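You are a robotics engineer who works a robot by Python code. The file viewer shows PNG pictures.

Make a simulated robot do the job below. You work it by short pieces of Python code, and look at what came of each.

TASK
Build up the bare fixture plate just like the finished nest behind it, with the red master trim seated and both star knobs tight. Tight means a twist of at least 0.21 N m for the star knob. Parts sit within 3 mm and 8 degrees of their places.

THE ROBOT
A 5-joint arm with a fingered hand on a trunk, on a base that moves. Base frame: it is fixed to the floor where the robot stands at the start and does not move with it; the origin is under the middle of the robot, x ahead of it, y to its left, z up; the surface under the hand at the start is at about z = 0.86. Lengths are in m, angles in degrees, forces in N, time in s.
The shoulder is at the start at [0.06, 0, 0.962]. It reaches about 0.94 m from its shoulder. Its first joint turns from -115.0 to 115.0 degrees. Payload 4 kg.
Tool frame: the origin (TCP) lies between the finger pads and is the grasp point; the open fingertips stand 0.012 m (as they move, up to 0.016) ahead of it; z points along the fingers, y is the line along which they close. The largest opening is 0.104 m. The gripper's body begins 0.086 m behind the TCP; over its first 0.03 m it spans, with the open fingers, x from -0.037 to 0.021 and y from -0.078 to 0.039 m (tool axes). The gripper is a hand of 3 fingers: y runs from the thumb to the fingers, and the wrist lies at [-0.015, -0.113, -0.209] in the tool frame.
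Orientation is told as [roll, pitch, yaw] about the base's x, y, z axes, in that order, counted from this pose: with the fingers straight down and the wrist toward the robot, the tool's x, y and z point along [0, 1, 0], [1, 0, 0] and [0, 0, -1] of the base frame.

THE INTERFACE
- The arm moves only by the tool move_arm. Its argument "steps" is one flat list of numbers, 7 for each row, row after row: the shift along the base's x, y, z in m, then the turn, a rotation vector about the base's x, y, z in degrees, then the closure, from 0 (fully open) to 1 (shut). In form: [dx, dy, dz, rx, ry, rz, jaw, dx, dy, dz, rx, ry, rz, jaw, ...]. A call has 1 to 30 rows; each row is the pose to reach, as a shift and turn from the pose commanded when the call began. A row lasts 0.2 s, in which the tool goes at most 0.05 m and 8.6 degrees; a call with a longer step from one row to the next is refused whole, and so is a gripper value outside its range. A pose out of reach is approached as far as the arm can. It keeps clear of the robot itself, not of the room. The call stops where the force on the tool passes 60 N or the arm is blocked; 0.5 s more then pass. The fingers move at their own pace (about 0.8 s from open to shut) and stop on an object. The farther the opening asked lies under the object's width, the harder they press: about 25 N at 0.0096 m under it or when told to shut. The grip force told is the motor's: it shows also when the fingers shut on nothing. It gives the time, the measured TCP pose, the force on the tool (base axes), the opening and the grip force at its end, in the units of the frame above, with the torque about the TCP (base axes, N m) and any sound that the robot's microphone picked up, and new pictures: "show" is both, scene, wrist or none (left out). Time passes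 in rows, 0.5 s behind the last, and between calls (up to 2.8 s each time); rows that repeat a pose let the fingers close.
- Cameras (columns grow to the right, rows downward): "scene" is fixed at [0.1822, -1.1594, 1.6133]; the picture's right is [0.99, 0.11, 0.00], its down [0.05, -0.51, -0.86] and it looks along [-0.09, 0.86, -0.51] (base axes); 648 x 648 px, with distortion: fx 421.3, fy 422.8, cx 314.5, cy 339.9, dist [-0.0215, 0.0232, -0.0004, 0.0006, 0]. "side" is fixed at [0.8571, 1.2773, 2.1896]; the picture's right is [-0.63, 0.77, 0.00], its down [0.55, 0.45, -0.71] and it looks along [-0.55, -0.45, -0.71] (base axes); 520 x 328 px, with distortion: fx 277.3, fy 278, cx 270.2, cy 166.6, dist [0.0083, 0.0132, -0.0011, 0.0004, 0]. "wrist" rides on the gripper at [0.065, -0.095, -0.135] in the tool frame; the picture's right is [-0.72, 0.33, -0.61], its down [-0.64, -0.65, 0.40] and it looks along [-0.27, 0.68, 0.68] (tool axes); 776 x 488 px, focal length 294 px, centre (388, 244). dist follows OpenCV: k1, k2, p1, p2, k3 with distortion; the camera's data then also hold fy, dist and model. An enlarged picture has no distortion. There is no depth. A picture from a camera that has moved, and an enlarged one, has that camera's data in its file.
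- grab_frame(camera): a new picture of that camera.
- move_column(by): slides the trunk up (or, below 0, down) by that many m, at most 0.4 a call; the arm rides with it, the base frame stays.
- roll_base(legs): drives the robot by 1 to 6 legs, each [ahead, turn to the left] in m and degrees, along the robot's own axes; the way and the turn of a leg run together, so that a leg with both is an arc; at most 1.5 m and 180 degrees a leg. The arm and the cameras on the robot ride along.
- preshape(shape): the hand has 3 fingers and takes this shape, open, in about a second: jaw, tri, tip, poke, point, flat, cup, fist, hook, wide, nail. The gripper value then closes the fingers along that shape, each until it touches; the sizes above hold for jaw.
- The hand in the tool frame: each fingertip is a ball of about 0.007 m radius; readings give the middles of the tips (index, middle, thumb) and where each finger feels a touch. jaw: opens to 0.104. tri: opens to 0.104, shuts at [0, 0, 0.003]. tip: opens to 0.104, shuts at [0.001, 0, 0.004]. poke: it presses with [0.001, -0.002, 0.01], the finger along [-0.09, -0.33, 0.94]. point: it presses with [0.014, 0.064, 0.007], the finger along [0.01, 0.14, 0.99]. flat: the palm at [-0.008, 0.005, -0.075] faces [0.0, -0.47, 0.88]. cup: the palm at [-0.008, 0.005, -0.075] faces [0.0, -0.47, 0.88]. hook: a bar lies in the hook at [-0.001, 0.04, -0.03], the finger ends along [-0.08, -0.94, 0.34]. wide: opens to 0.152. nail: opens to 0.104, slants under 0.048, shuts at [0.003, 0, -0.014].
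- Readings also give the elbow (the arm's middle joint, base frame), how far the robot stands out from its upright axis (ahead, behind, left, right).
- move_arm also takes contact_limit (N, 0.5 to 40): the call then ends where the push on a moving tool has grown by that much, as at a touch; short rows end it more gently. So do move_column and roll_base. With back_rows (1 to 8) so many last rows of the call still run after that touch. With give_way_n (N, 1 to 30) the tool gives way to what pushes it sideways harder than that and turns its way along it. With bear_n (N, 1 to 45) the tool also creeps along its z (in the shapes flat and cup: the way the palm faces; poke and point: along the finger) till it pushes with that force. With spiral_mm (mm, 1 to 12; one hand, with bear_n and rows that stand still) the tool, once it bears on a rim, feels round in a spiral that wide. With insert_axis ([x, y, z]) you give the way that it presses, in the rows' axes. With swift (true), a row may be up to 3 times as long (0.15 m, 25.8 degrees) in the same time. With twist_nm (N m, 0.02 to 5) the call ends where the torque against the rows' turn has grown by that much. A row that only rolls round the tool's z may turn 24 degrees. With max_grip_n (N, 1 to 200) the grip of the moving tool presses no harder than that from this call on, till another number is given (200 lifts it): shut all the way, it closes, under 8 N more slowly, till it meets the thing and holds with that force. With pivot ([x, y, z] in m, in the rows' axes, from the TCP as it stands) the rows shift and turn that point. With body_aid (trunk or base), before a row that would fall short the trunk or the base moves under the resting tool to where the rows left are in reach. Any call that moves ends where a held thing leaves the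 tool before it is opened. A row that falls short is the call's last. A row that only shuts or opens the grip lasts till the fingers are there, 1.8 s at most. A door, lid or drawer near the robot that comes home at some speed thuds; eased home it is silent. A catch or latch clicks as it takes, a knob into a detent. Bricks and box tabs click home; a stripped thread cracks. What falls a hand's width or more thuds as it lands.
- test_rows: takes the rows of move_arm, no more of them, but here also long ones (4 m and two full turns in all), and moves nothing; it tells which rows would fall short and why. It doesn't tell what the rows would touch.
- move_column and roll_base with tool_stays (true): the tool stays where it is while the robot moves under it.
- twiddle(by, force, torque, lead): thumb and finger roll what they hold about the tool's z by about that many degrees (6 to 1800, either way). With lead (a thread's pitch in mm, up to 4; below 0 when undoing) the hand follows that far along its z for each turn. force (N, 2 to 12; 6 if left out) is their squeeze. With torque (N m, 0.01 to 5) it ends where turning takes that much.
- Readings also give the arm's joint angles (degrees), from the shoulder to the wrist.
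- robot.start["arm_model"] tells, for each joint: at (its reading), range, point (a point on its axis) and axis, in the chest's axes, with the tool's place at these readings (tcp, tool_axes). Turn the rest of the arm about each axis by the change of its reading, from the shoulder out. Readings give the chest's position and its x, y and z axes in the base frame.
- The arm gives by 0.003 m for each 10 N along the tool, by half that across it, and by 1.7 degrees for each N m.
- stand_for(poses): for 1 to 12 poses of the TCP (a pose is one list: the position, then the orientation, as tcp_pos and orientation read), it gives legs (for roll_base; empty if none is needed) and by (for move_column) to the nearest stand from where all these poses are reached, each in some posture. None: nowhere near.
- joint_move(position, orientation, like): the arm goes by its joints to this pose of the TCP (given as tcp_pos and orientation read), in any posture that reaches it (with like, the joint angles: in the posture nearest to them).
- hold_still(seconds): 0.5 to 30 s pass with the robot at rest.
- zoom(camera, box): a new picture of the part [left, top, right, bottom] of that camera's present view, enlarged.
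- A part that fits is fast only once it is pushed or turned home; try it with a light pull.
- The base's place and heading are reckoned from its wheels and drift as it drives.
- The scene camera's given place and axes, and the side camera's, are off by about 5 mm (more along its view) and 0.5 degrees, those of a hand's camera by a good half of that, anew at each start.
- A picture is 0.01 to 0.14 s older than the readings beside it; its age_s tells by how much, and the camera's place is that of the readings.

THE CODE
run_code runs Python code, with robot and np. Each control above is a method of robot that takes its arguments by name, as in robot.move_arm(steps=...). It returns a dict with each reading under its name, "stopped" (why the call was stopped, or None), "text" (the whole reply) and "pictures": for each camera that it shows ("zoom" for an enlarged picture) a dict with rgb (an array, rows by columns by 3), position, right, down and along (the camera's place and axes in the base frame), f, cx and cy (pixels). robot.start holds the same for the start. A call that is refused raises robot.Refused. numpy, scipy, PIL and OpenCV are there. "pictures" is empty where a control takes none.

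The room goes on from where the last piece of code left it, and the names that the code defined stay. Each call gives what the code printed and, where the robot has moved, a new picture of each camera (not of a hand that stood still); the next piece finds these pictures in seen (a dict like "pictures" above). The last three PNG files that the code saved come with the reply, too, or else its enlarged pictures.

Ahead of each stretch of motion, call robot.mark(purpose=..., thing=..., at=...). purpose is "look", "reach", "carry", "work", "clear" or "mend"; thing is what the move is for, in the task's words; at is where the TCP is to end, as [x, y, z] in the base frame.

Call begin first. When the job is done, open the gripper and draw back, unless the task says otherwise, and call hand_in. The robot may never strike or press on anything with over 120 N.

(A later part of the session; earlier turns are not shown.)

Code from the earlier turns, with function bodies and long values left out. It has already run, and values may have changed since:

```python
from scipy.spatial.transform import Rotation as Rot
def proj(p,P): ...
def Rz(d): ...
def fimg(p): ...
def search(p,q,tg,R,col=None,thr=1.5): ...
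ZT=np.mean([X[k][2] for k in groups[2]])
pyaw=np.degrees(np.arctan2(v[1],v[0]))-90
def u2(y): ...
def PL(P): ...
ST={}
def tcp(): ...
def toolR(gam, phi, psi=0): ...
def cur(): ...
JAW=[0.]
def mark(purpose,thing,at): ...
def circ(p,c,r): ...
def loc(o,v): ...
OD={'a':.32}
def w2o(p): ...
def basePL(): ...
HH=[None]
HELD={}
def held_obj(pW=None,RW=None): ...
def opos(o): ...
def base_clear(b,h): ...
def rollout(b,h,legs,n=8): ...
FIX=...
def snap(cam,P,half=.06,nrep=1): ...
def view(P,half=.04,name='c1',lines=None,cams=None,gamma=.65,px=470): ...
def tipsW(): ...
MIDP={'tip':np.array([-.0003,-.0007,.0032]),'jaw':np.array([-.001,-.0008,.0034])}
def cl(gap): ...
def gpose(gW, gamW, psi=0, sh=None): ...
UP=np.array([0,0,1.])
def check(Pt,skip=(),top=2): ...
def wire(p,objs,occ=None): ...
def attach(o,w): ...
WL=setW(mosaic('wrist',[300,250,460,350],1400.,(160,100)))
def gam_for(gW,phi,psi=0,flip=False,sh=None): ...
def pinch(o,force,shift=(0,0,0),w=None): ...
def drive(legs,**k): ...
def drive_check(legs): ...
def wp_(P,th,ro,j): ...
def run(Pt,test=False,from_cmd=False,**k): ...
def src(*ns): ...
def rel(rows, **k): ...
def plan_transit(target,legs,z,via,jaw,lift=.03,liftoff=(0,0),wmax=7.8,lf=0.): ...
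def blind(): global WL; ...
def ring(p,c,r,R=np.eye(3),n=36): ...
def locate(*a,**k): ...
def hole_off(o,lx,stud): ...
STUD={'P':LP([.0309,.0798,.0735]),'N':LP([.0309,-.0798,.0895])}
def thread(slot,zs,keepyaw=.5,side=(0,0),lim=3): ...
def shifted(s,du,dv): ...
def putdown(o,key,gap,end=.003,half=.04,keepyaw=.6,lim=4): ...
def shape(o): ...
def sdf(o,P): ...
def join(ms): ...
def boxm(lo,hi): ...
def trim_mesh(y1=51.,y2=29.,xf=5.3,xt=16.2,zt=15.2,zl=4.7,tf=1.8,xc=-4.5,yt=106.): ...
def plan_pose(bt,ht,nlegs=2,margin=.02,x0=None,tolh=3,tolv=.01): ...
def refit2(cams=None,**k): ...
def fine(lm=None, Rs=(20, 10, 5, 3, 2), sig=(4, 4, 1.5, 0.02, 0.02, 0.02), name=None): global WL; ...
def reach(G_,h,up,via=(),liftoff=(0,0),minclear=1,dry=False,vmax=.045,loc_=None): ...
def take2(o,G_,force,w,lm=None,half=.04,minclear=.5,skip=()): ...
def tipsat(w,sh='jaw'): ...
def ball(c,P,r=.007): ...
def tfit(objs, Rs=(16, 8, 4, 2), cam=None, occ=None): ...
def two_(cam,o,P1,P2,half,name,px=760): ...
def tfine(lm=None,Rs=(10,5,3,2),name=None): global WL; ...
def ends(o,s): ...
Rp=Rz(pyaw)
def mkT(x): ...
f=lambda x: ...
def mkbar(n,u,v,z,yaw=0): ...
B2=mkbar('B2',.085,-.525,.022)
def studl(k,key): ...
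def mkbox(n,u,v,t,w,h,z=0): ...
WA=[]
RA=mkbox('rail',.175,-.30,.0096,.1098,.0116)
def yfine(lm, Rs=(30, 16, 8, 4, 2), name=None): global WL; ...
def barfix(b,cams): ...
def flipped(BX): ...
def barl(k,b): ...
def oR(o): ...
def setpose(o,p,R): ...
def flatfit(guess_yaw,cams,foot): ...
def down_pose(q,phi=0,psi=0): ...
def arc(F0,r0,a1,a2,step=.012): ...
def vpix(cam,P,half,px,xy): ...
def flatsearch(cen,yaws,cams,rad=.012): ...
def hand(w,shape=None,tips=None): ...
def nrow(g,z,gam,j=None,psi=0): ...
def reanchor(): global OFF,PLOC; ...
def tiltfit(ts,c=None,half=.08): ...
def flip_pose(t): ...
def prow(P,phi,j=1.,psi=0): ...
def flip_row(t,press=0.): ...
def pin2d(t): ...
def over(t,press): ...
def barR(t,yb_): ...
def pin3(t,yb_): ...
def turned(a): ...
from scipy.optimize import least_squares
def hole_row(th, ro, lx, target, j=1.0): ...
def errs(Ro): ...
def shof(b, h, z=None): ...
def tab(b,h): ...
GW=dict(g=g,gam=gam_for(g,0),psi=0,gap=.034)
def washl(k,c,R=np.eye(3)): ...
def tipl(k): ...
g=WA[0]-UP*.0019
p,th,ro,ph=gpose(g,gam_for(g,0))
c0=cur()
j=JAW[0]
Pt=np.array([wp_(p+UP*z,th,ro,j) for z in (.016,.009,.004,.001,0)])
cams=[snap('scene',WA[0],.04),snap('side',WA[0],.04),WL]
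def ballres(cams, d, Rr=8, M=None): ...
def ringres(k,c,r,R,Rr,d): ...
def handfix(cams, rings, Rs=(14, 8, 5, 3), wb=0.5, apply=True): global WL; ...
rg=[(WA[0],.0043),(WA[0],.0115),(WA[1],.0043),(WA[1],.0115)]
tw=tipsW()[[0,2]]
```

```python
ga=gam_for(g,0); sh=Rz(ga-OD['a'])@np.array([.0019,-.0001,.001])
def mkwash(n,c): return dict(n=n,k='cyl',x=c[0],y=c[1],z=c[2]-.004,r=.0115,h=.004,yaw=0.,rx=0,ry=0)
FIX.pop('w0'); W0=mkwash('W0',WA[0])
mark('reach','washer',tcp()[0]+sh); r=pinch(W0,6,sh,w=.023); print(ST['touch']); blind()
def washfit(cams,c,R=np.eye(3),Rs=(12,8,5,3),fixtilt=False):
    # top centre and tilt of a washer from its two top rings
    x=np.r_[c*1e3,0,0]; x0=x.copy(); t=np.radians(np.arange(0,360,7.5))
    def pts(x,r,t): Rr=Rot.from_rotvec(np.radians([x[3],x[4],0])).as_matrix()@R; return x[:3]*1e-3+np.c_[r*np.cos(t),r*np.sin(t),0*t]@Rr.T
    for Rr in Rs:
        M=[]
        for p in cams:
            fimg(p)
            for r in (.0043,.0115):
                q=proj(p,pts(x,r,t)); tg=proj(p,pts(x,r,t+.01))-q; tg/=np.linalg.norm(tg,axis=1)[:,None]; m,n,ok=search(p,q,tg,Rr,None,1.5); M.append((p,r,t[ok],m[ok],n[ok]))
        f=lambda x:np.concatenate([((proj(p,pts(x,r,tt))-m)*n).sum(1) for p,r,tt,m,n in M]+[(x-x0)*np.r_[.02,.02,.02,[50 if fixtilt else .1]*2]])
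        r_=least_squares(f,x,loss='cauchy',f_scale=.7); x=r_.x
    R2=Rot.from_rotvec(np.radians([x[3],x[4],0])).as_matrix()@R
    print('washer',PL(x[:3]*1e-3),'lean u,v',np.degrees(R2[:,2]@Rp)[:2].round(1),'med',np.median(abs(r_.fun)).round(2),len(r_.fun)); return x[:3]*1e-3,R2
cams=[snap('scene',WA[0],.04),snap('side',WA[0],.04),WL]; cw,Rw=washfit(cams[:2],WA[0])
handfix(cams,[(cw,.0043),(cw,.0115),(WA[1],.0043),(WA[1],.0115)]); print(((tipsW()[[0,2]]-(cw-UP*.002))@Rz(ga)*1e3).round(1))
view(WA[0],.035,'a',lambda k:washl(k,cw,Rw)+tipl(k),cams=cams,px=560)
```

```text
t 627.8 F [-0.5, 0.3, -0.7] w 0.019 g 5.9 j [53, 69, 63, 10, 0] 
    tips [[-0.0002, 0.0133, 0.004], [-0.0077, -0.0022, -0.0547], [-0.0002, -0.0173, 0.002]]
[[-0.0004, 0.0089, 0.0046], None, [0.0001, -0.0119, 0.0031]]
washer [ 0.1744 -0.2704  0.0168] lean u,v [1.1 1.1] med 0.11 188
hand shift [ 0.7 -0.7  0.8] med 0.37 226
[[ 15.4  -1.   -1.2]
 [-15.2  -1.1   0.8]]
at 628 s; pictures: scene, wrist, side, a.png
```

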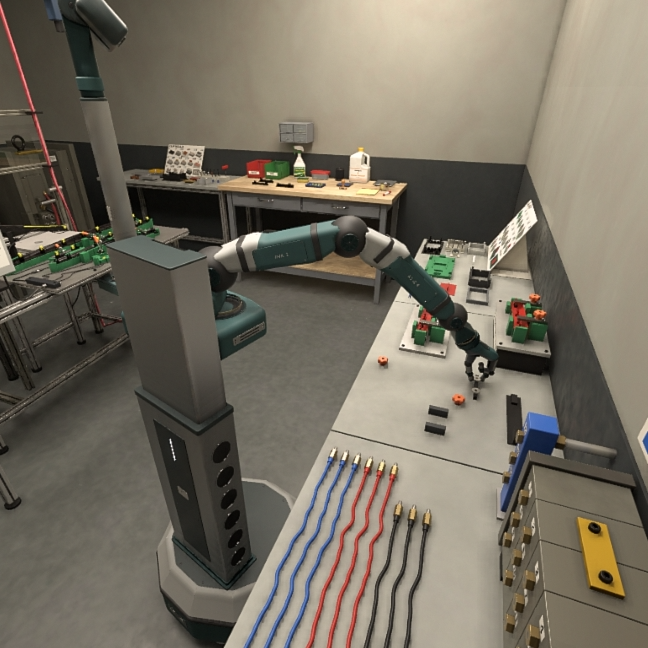

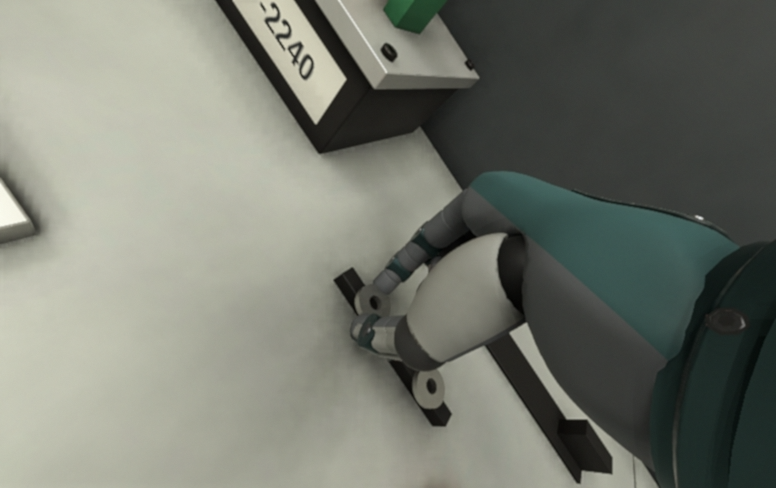

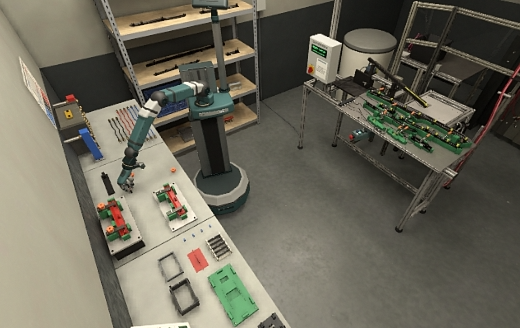

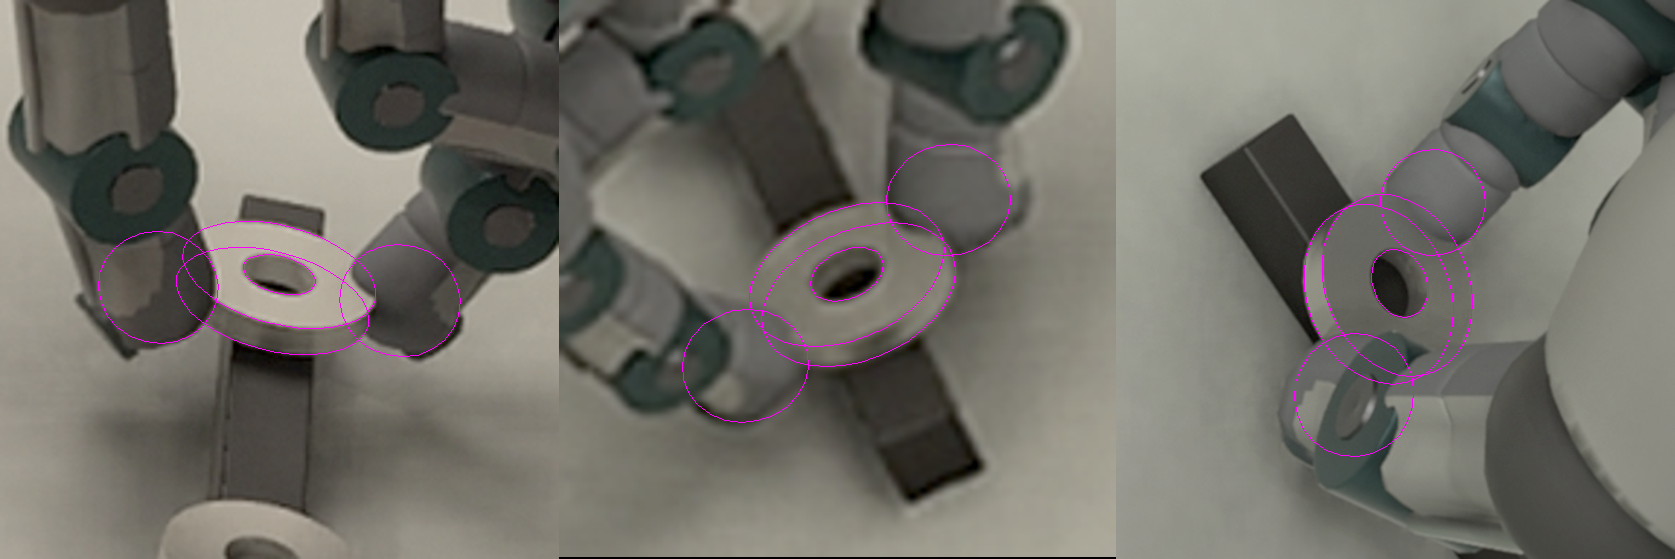

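```python
def setwash(o,c,R):
    setpose(o,c-R[:,2]*.004,R)
setwash(W0,cw,Rw); attach(W0,.019); print(HELD['p'],np.degrees(HELD['R'][:,2]))
legs=[[.085,6.]]; b0,h0=basePL(); tr=rollout(b0,h0,legs,6); b1,h1=tr[-1]; print(b1,h1,[round(base_clear(*t),3) for t in tr]); tab(b1,h1)
sh=shof(b1,h1); gN=STUD['N']+UP*.03; ga=gam_for(gN,0,sh=sh); RW=toolR(ga,0,0); pW=gN-RW@MIDP['tip']
Pt,m,b=plan_transit((pW,RW),legs,.125,[],1.,lift=.05); print(np.round(Pt,3))
```

```text
[ 0.0008 -0.0022  0.0048] [  0.5832   1.355  -57.2768]
[-0.4984 -0.5129] 79.4235622442963 [np.float64(0.023), np.float64(0.017), np.float64(0.018), np.float64(0.02), np.float64(0.021), np.float64(0.021)]
[-0.498 -0.513] 79.4235622442963 bc 0.021
   wA g14 L0.589 j[65, 63, 77, 3, 0]
   wB g9 L0.576 j[70, 62, 81, 0, 0]
   K1 g24 L0.334 j[56, 42, 135, -34, 0]
   K2 g5 L0.525 j[75, 55, 95, -7, 0]
   N g34 L0.529 j[45, 47, 94, 2, 0]
   P g45 L0.635 j[35, 64, 62, 17, 0]
prepose [ 0.0538 -0.2195  0.125 ] 143.0 -0.0 res -0.0
Traceback (most recent call last):
  File "code300", line 6, in <module>
    Pt,m,b=plan_transit((pW,RW),legs,.125,[],1.,lift=.05); print(np.round(Pt,3))
           ~~~~~~~~~~~~^^^^^^^^^^^^^^^^^^^^^^^^^^^^^^^^^^
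  File "code101", line 5, in plan_transit
    Pt=path(W+[wp_(p,th,ro,jaw)],blend=.05,start=s0,wmax=wmax); Pt=np.r_[[s0],Pt] if lift else Pt; m,b=check(Pt); print(len(Pt),'rows'); return Pt,m,b
                                                                                                       ~~~~~^^^^
  File "code37", line 17, in check
    V,F=shape(HELD['o']); ex=pW+(HELD['p']+V@HELD['R'].T)@RW.T; sk+=(HELD['o']['n'],)
    ^^^
TypeError: cannot unpack non-iterable NoneType object
at 628 s; pictures: none, as the robot has not moved
```

```python
W0.update(k='box',t=.023,w=.023,col=None); attach(W0,.019)
for lg in ([[.085,6]],[[.085,10]],[[.085,14]],[[.085,18]],[[.08,22]]):
    tr=rollout(b0,h0,lg,8); print(lg,tr[-1][0].round(3),round(tr[-1][1],1),[float(round(base_clear(*t),3)) for t in tr])
```

```text
[[0.085, 6]] [-0.498 -0.513] 79.4 [0.025, 0.017, 0.017, 0.018, 0.019, 0.02, 0.021, 0.021]
[[0.085, 10]] [-0.501 -0.512] 83.4 [0.024, 0.018, 0.02, 0.022, 0.023, 0.024, 0.025, 0.025]
[[0.085, 14]] [-0.504 -0.512] 87.4 [0.023, 0.02, 0.023, 0.025, 0.027, 0.028, 0.028, 0.028]
[[0.085, 18]] [-0.507 -0.512] 91.4 [0.022, 0.022, 0.025, 0.028, 0.029, 0.03, 0.03, 0.027]
[[0.08, 22]] [-0.511 -0.516] 95.4 [0.022, 0.024, 0.028, 0.03, 0.032, 0.032, 0.028, 0.025]
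at 628 s; pictures: none, as the robot has not moved
```

```python
legs=[[.085,10.]]; b1,h1=rollout(b0,h0,legs,6)[-1]; sh=shof(b1,h1); ga=gam_for(gN,0,sh=sh); RW=toolR(ga,0,0); pW=gN-RW@MIDP['tip']
Pt,m,b=plan_transit((pW,RW),legs,.125,[],1.,lift=.06); assert m>3 and not b
mark('carry','washer',w2o(STUD['N'])); r=run(Pt); print(ST['fingertips']); blind(); held_obj(); c=loc(W0,[0,0,.004])
cams=[snap('scene',c,.04),snap('side',c,.04),WL]; cw,Rw=washfit(cams[:2],c,oR(W0),Rs=(24,16,8,5,3)); view(c,.035,'a',lambda k:washl(k,cw,Rw)+tipl(k),cams=cams,px=560); drive_check(legs)
```

```text
prepose [ 0.0814 -0.2614  0.125 ] 143.0 -0.0 res -0.0
clear: rail/4 rail/25 rail/62 rail/89 table/108 table/114
6 rows
t 629.4 F [0.4, 0.3, 0.4] w 0.019 g 5.5 j [49, 45, 92, 6, 0] 
[[-0.0002, 0.0133, 0.004], [-0.0083, -0.0026, -0.0579], [-0.0002, -0.0173, 0.002]]
washer [ 0.081  -0.2609  0.1236] lean u,v [1.  1.3] med 0.15 189
drive: hand (27.1, 'studN') base [22, 20, 22, 24, 25, 26]
at 629 s; pictures: scene, wrist, side, a.png
```

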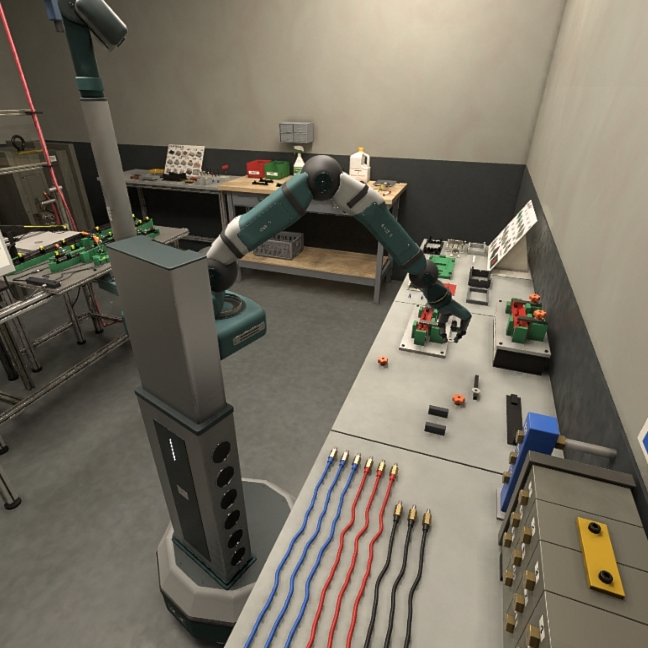

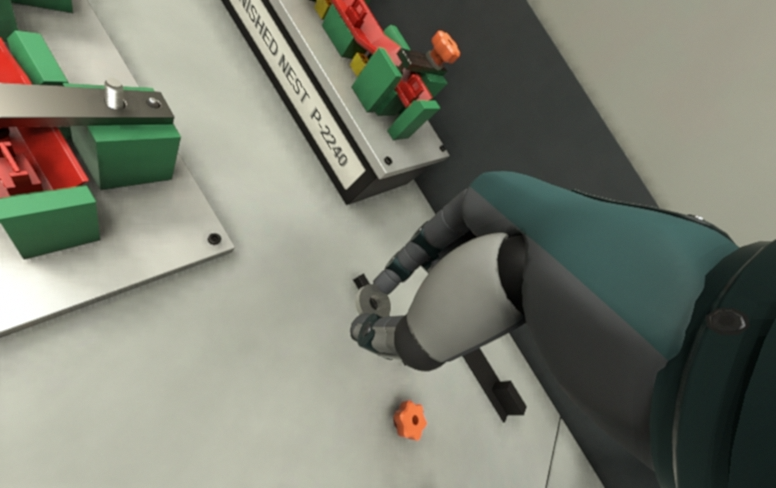

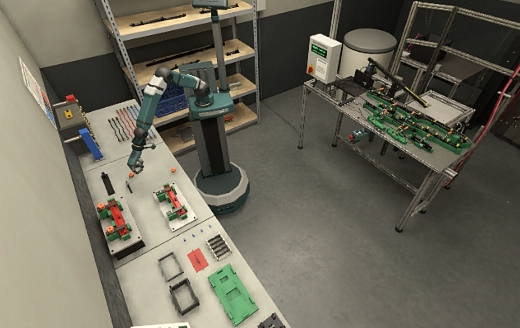

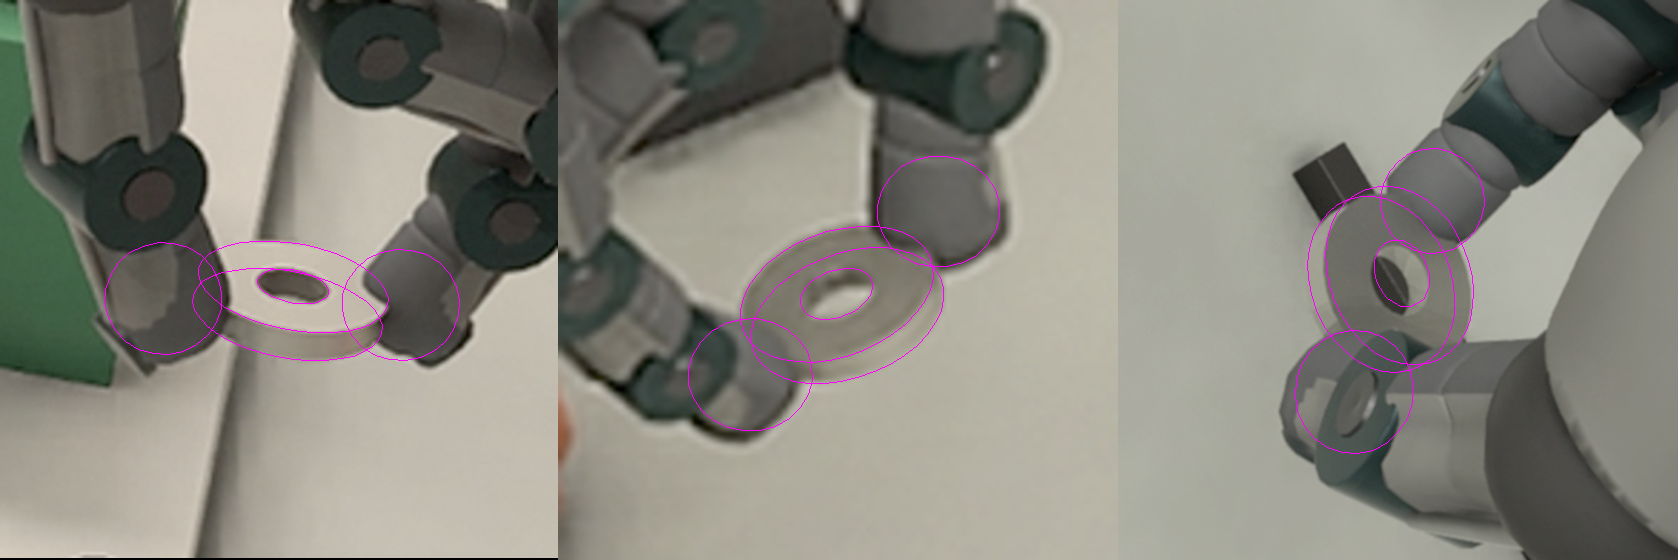

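```python
r=drive(legs); print(r['stopped']); locate(False,Rs=(40,20,10,5,3,2)); locate(False,Rs=(10,5,3,2)); held_obj(); c=loc(W0,[0,0,.004])
cams=[snap('scene',c-UP*.015,.05),snap('side',c-UP*.015,.05),WL]; cw,Rw=washfit(cams[:2],c,oR(W0),Rs=(24,16,8,5,3)); print((cw-c)@Rp*1e3)
view(c-UP*.015,.045,'a',lambda k:washl(k,cw,Rw)+tipl(k)+studl(k,'N')+barl(k,B2),cams=cams,px=560)
```

```text
t 630.6 F [-0.2, -0.8, 0.0] w 0.019 g 6.2 j [49, 45, 92, 6, 0] 
    base by wheels [-0.501 -0.517] 83.6
None
tool corr [1.3 2.2 1.3] [ 0.42  0.13 -0.1 ] dz 0.6 base [-0.5007 -0.5136] 83.45
tool corr [ 0.  0. -0.] [ 0.42  0.13 -0.  ] dz 0.6 base [-0.5007 -0.5136] 83.45
washer [ 0.0303 -0.0788  0.1241] lean u,v [0.3 1.4] med 0.21 193
[ 0.1383  1.5703 -0.5926]
at 631 s; pictures: scene, wrist, side, c0.png, a.png
```

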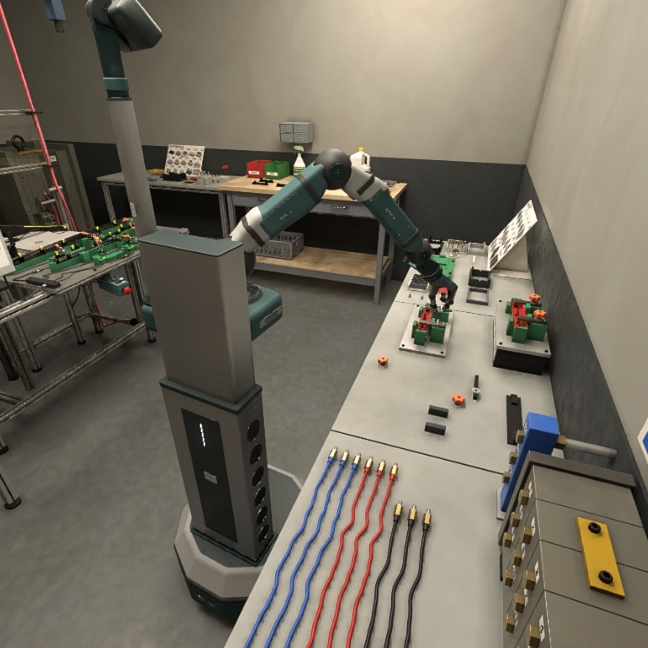

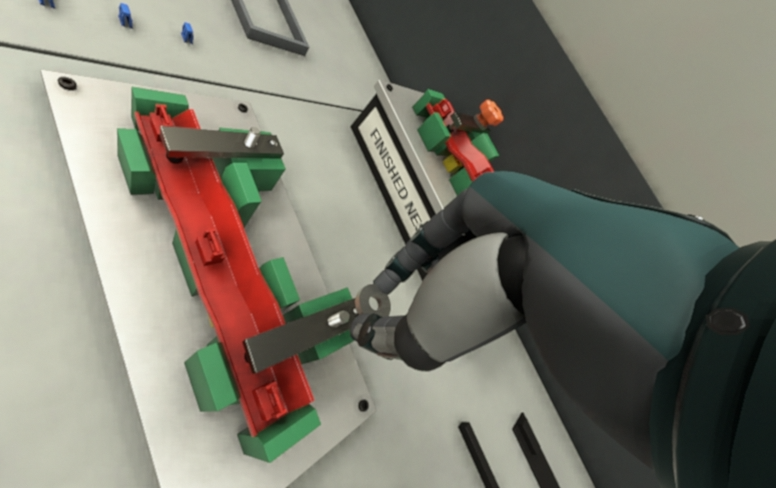

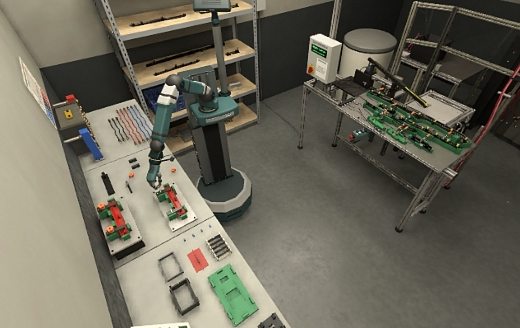

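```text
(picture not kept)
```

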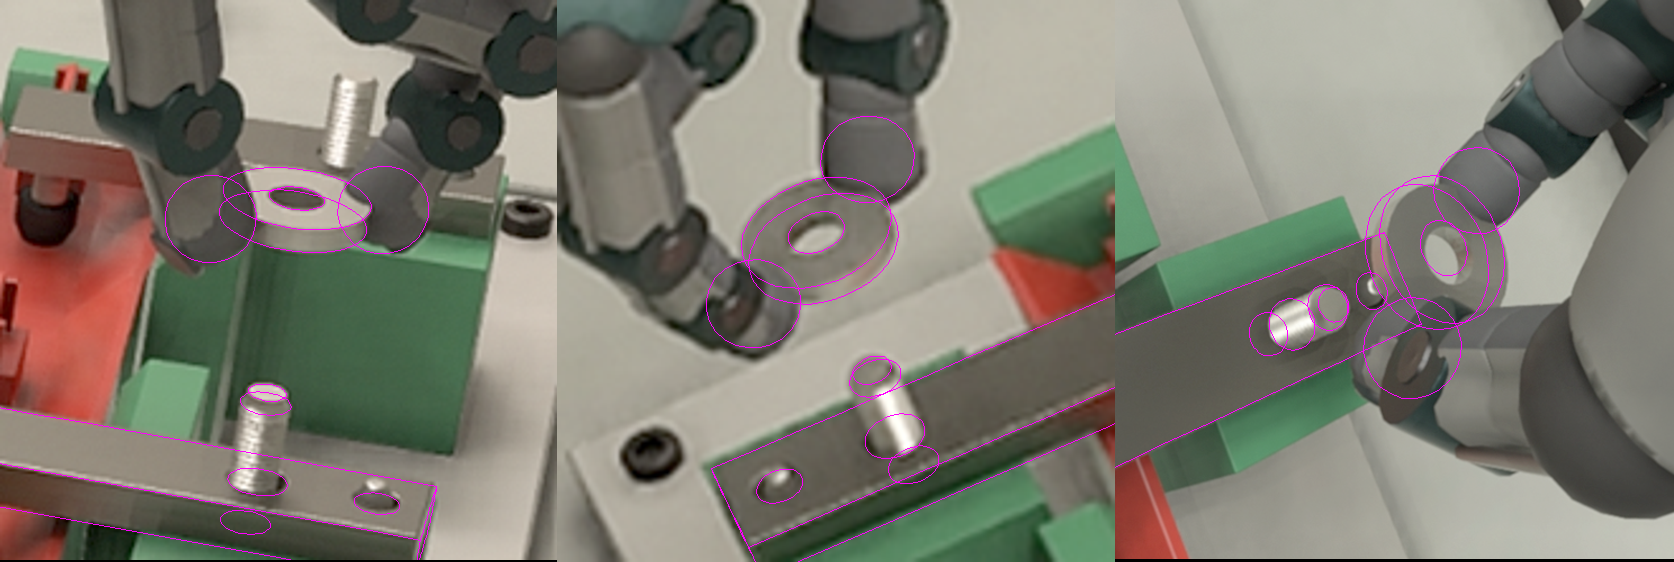

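```python
def wmeas(o,st,name='a',Rs=(12,8,5,3),half=.03):
    blind(); held_obj(); c=loc(o,[0,0,.004]); cams=[snap('scene',c,.035),snap('side',c,.035),WL]; cw,Rw=washfit(cams[:2],c,oR(o),Rs=Rs); setwash(o,cw,Rw); attach(o,HELD['w'])
    print('bottom off stud tip',((opos(o)-STUD[st])@Rp*1e3).round(1))
    view(c-UP*.005,half,name,lambda k:washl(k,cw,Rw)+studl(k,st),cams=cams,px=520)
def wrows(target,zs,o_=np.zeros(3)):
    c0=cur(); return np.array([hole_row(c0[3],c0[4],np.zeros(3),target+UP*z+o_)[0] for z in zs])
setwash(W0,cw,Rw); attach(W0,.019)
Pt=wrows(STUD['N'],(.022,.012,.006,.0035,.003)); check(Pt); r=run(Pt); wmeas(W0,'N')
```

```text
clear: studN/20 studN/12 studN/8 studN/6 studN/6
t 631.8 F [-0.9, 0.3, -0.5] w 0.019 g 5.6 j [50, 48, 92, 3, 0] 
washer [ 0.0309 -0.0806  0.0976] lean u,v [0.9 1.6] med 0.13 195
bottom off stud tip [-0.  -0.9  4.1]
at 632 s; pictures: scene, wrist, side, a.png
```

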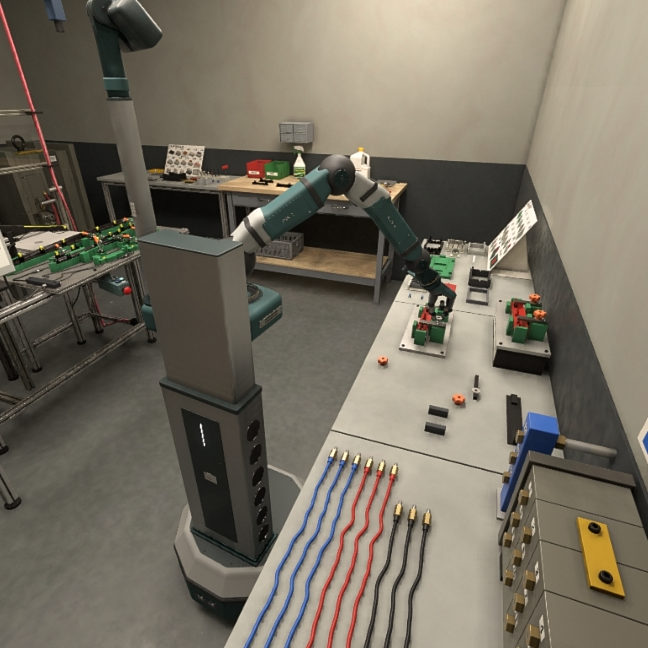

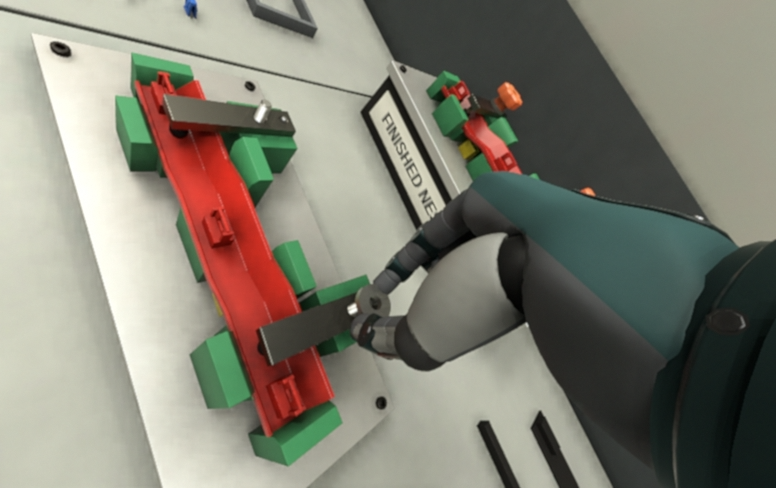

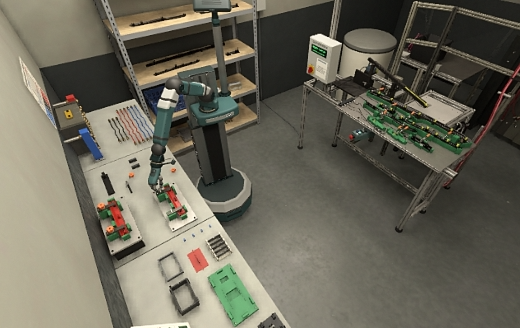

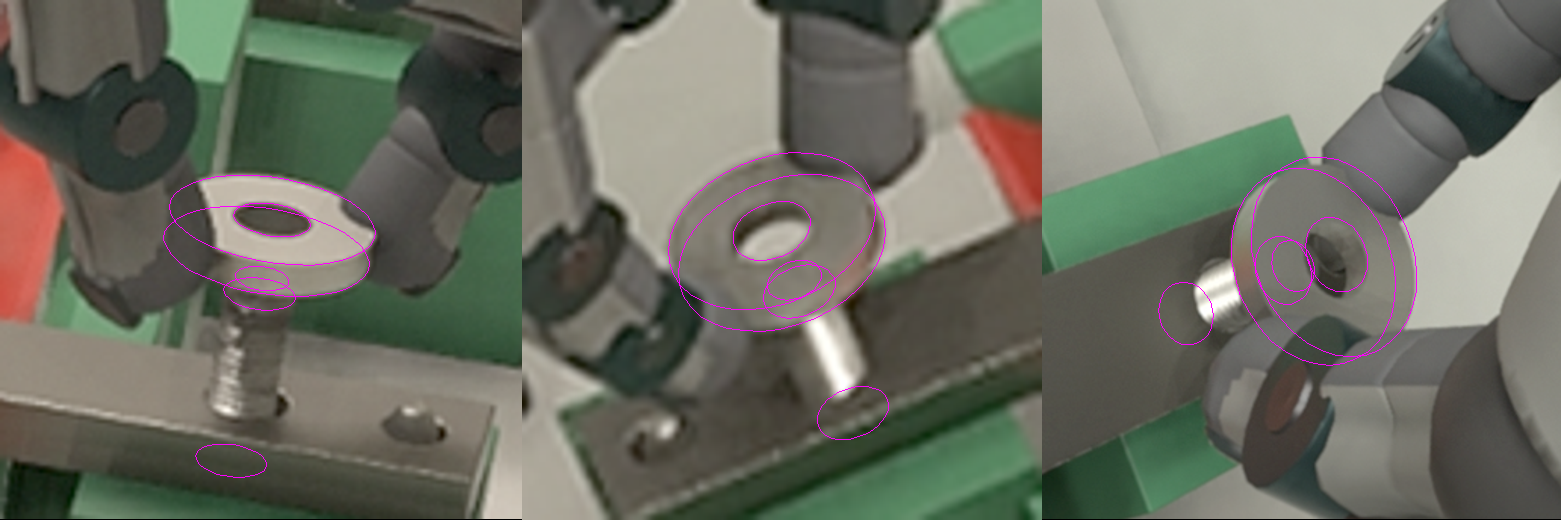

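```python
Pt=wrows(STUD['N'],(.003,.001,-.001,-.003,-.0055,-.008,-.0095)); check(Pt,skip=('studN',)); r=run(Pt,contact_limit=2.5); print(np.array(r['wrist_force'])@Rz(pyaw-OD['a'])); wmeas(W0,'N')
```

```text
clear: B2/13 B2/11 B2/9 B2/7 B2/4 B2/2 B2/0
t 633.5 F [0.0, -1.4, 0.1] w 0.0188 g 6.0 j [49, 50, 91, 2, 0] 
[ 0.4888 -1.3119  0.1   ]
washer [ 0.0309 -0.0793  0.084 ] lean u,v [0.6 0.3] med 0.41 193
bottom off stud tip [-0.1  0.5 -9.5]
at 634 s; pictures: scene, wrist, side, a.png
```

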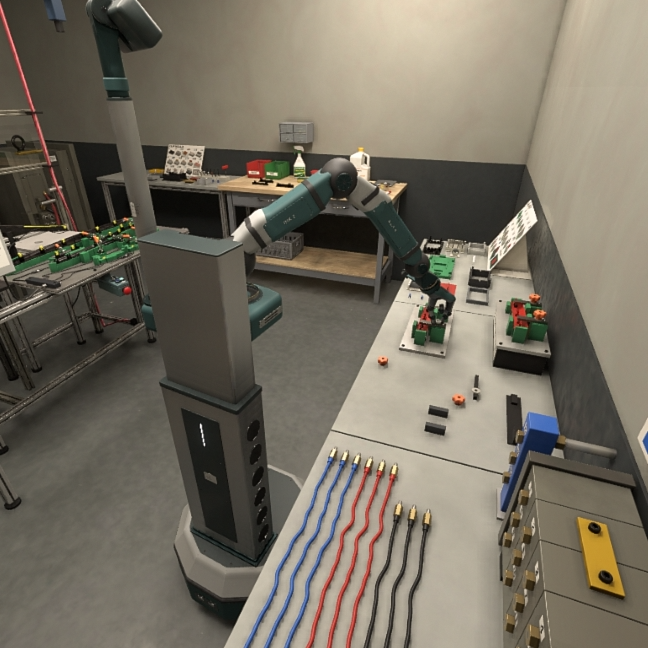

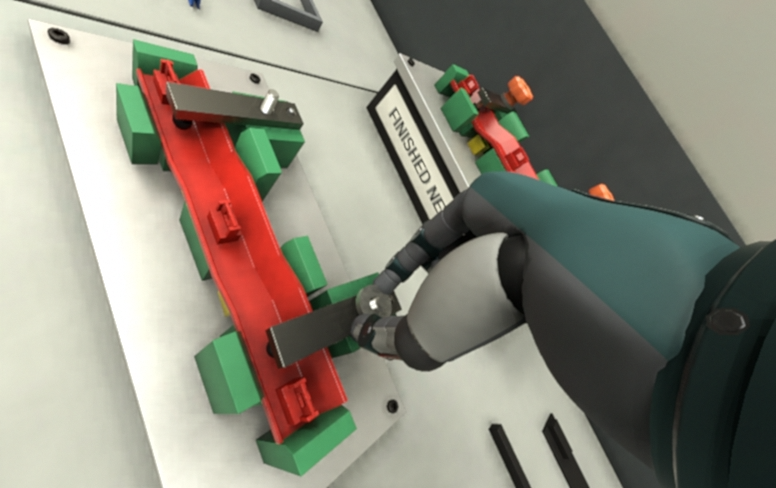

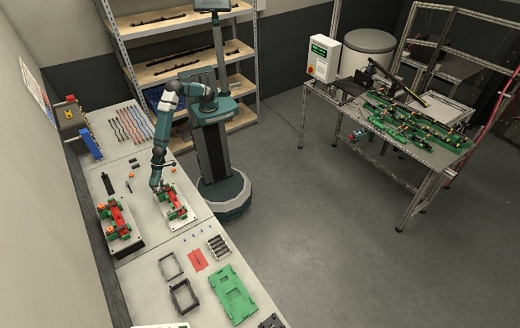

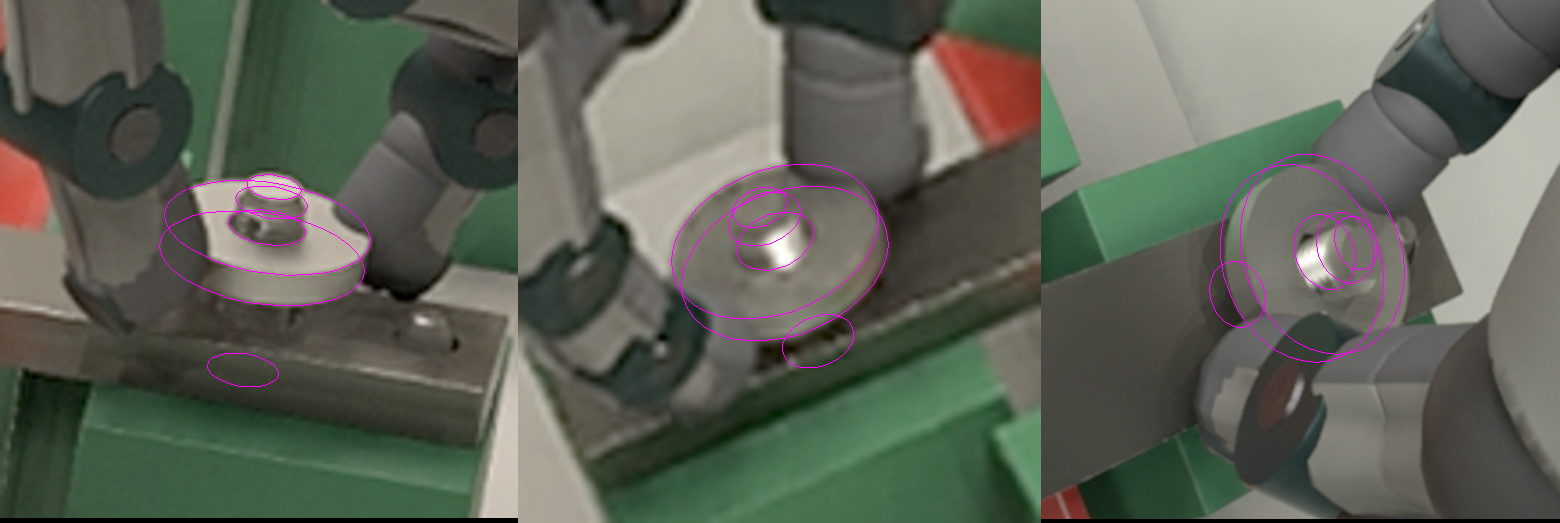

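```python
def wdrop(st,zb):
    mark('clear','washer',tcp()[0]+UP*.04); F=np.array(ST['wrist_force'])@Rz(pyaw-OD['a']); d=np.clip(F[:2]/3500,-.0006,.0006)
    r=rel([(d[0],d[1],.0005,cl(.034))]*2); HELD.clear(); blind(); c=STUD[st].copy(); c[2]=ZT+zb+.004
    cams=[snap('scene',c,.035),snap('side',c,.035),WL]; cw,Rw=washfit(cams[:2],c,Rs=(8,5,3)); view(c,.03,'a',lambda k:washl(k,cw,Rw),cams=cams,px=520); return cw
cwN=wdrop('N',.0732)
```

```text
t 634.7 F [0.6, 0.2, 0.2] w 0.0368 g 0.1 j [49, 50, 91, 2, 0] 
washer [ 0.0306 -0.0803  0.0778] lean u,v [-0.3 -0.1] med 0.25 193
at 635 s; pictures: scene, wrist, side, a.png
```

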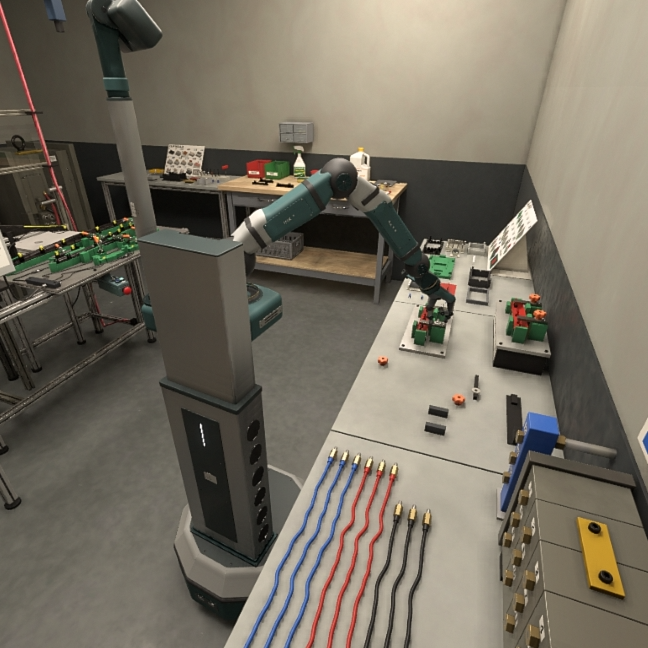

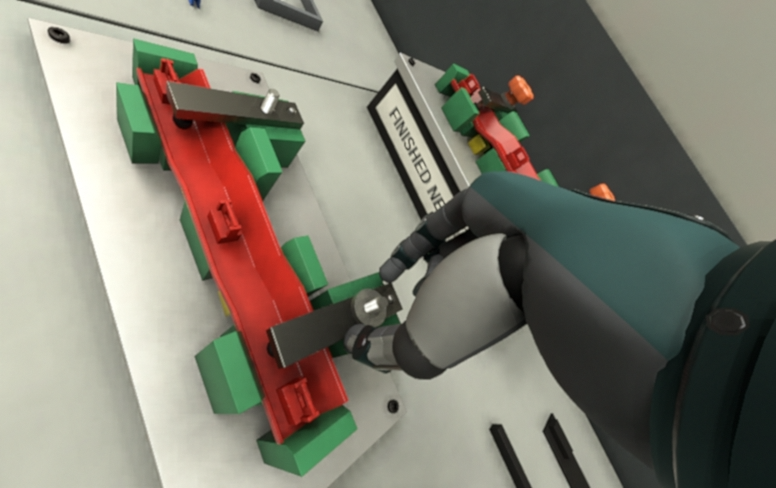

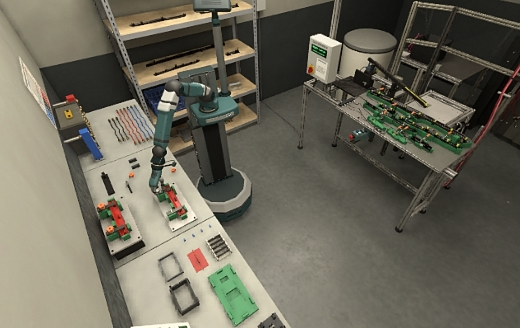

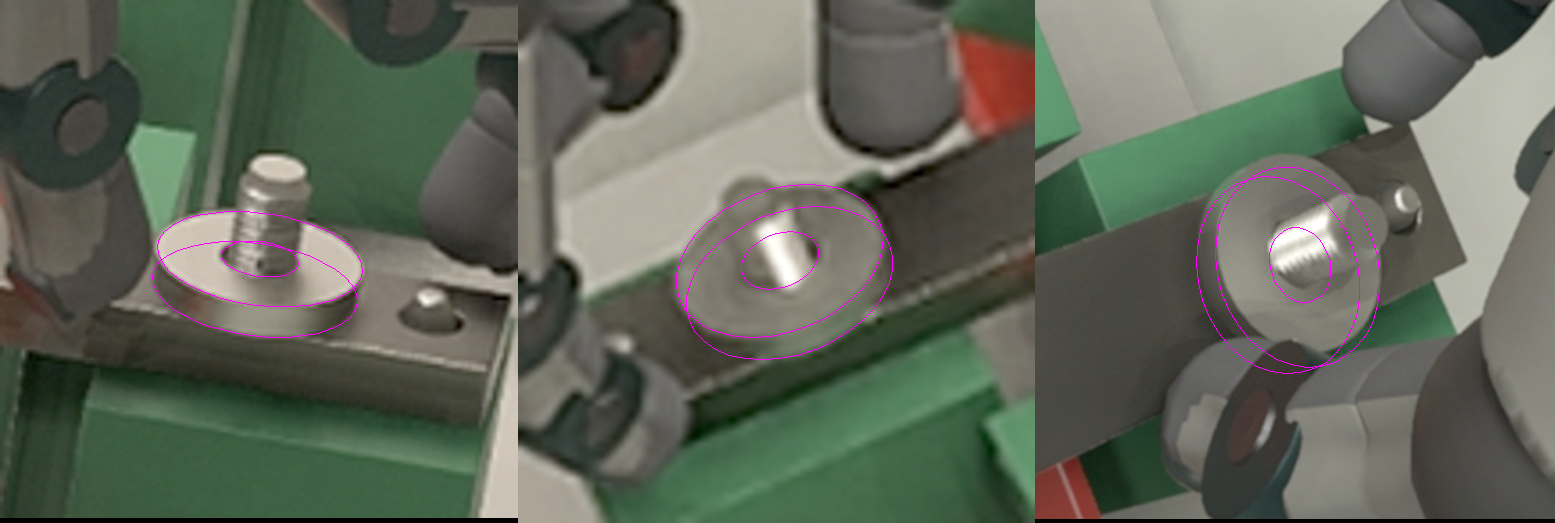

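```python
FIX['wN']=dict(n='wN',k='cyl',x=cwN[0],y=cwN[1],z=cwN[2]-.004,r=.0115,h=.004)
cams=[snap('scene',WA[1],.02),snap('side',WA[1],.02)]; WA[1],_=washfit(cams,WA[1],fixtilt=True)
g=WA[1]-UP*.0017; GW=dict(g=g,gam=gam_for(g,0),psi=0,gap=.034)
reach(GW,.018,.045,loc_=blind)
cams=[snap('scene',WA[1],.04),snap('side',WA[1],.04),WL]; handfix(cams,[(WA[1],.0043),(WA[1],.0115)],Rs=(24,14,8,5,3),wb=.8)
print(((tipsW()[[0,2]]-(WA[1]-UP*.002))@Rz(GW['gam'])*1e3).round(1))
view(WA[1]+UP*.008,.035,'a',lambda k:washl(k,WA[1])+wire(k,[RA])+tipl(k),cams=cams,px=520)
```

```text
washer [ 0.1751 -0.3301  0.0156] lean u,v [ 0. -0.] med 0.11 197
lean -0.0
clear: wN/5 studN/19 studN/41 B2/60 CH/91 nplate/82 rail/78 rail/70 w1/54 w1/24 w1/16 w1/13
t 637.6 F [-0.2, 0.6, -0.6] w 0.0362 g 0.1 j [74, 60, 80, 3, 0] 
hand shift [ 1.5 -1.1 -1. ] med 0.31 149
[[ 26.1  -0.7  17.3]
 [-22.9  -0.7  18.3]]
at 638 s; pictures: scene, wrist, side, a.png
```

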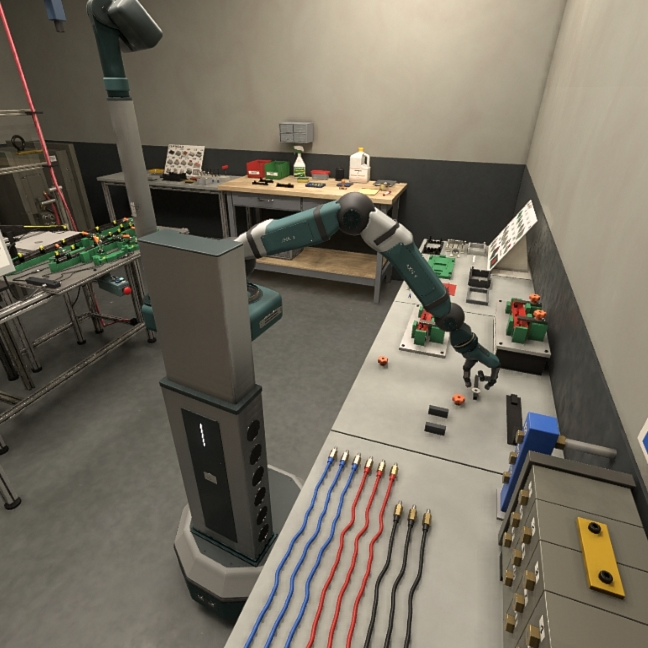

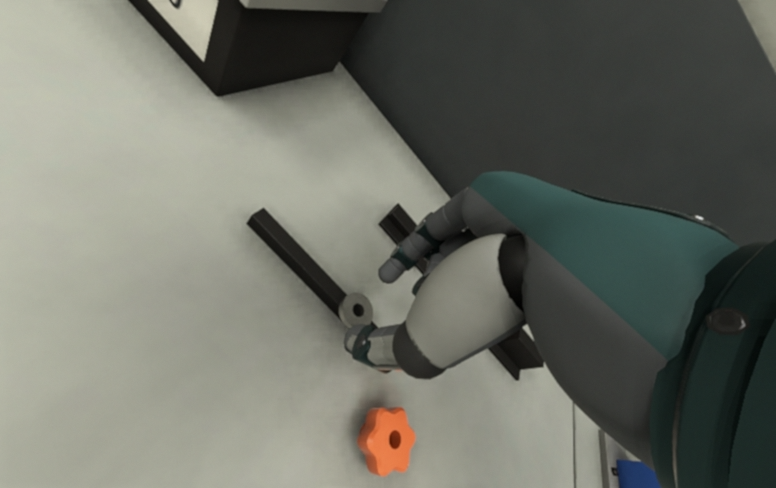

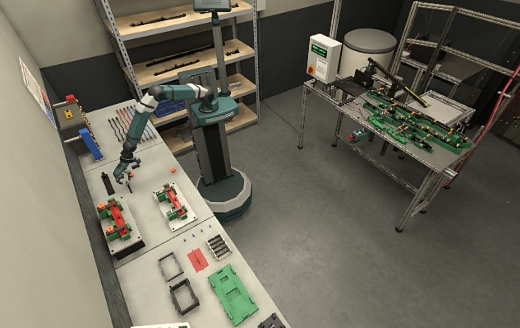

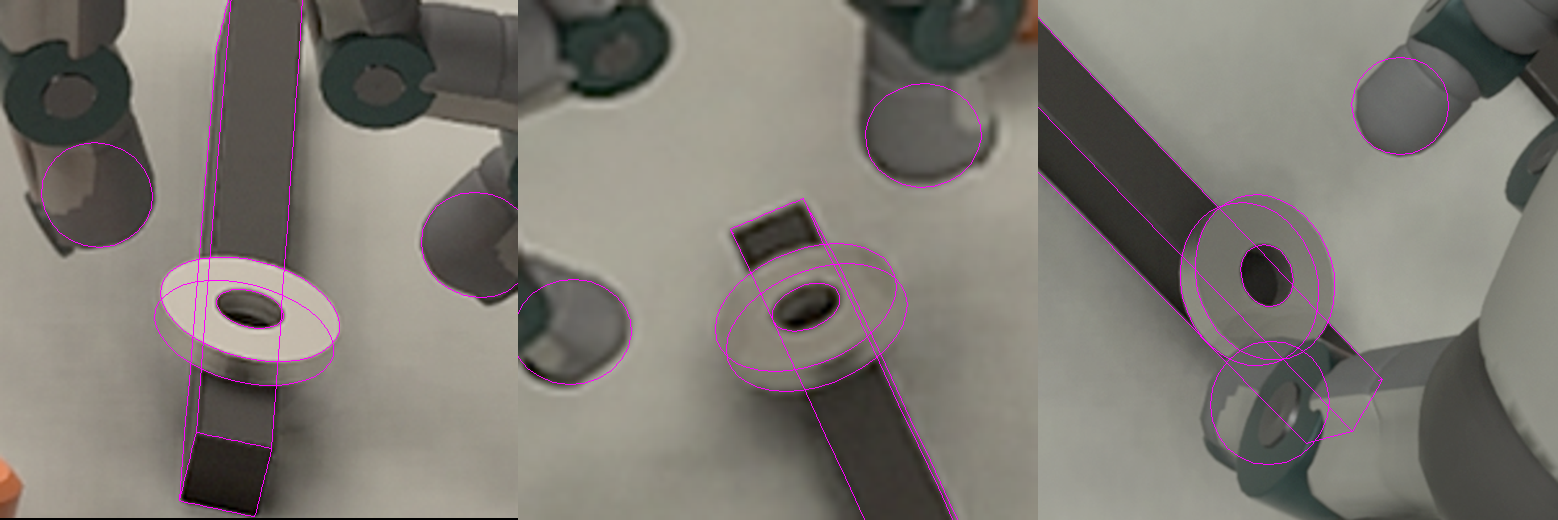

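```python
ga=gam_for(g,0); p,th,ro,ph=gpose(g+u2(ga)*.001,ga); c0=cur(); j=JAW[0]; print((p-c0[:3])*1e3,ph)
Pt=np.array([wp_(p+UP*z,th,ro,j) for z in (.012,.006,.002,0)]); check(Pt)
r=run(Pt,contact_limit=3); blind(); cams=[snap('scene',WA[1],.04),snap('side',WA[1],.04),WL]; handfix(cams,[(WA[1],.0043),(WA[1],.0115)],wb=.8)
tl=((tipsW()[[0,2]]-(WA[1]-UP*.002))@Rz(ga)); print((tl*1e3).round(1))
view(WA[1],.035,'a',lambda k:washl(k,WA[1])+tipl(k),cams=cams,px=520)
```

```text
[ -0.2707   1.409  -17.1666] -3.811454333088643e-07
clear: w1/8 w1/5 w1/4 w1/4
t 638.7 F [-1.3, 0.0, -0.5] w 0.0362 g 0.1 j [74, 62, 79, 2, 0] 
hand shift [-1.5 -0.5 -0.6] med 0.29 154
[[ 24.2   0.5  -0.6]
 [-24.8   0.5   0.4]]
at 639 s; pictures: scene, wrist, side, a.png
```

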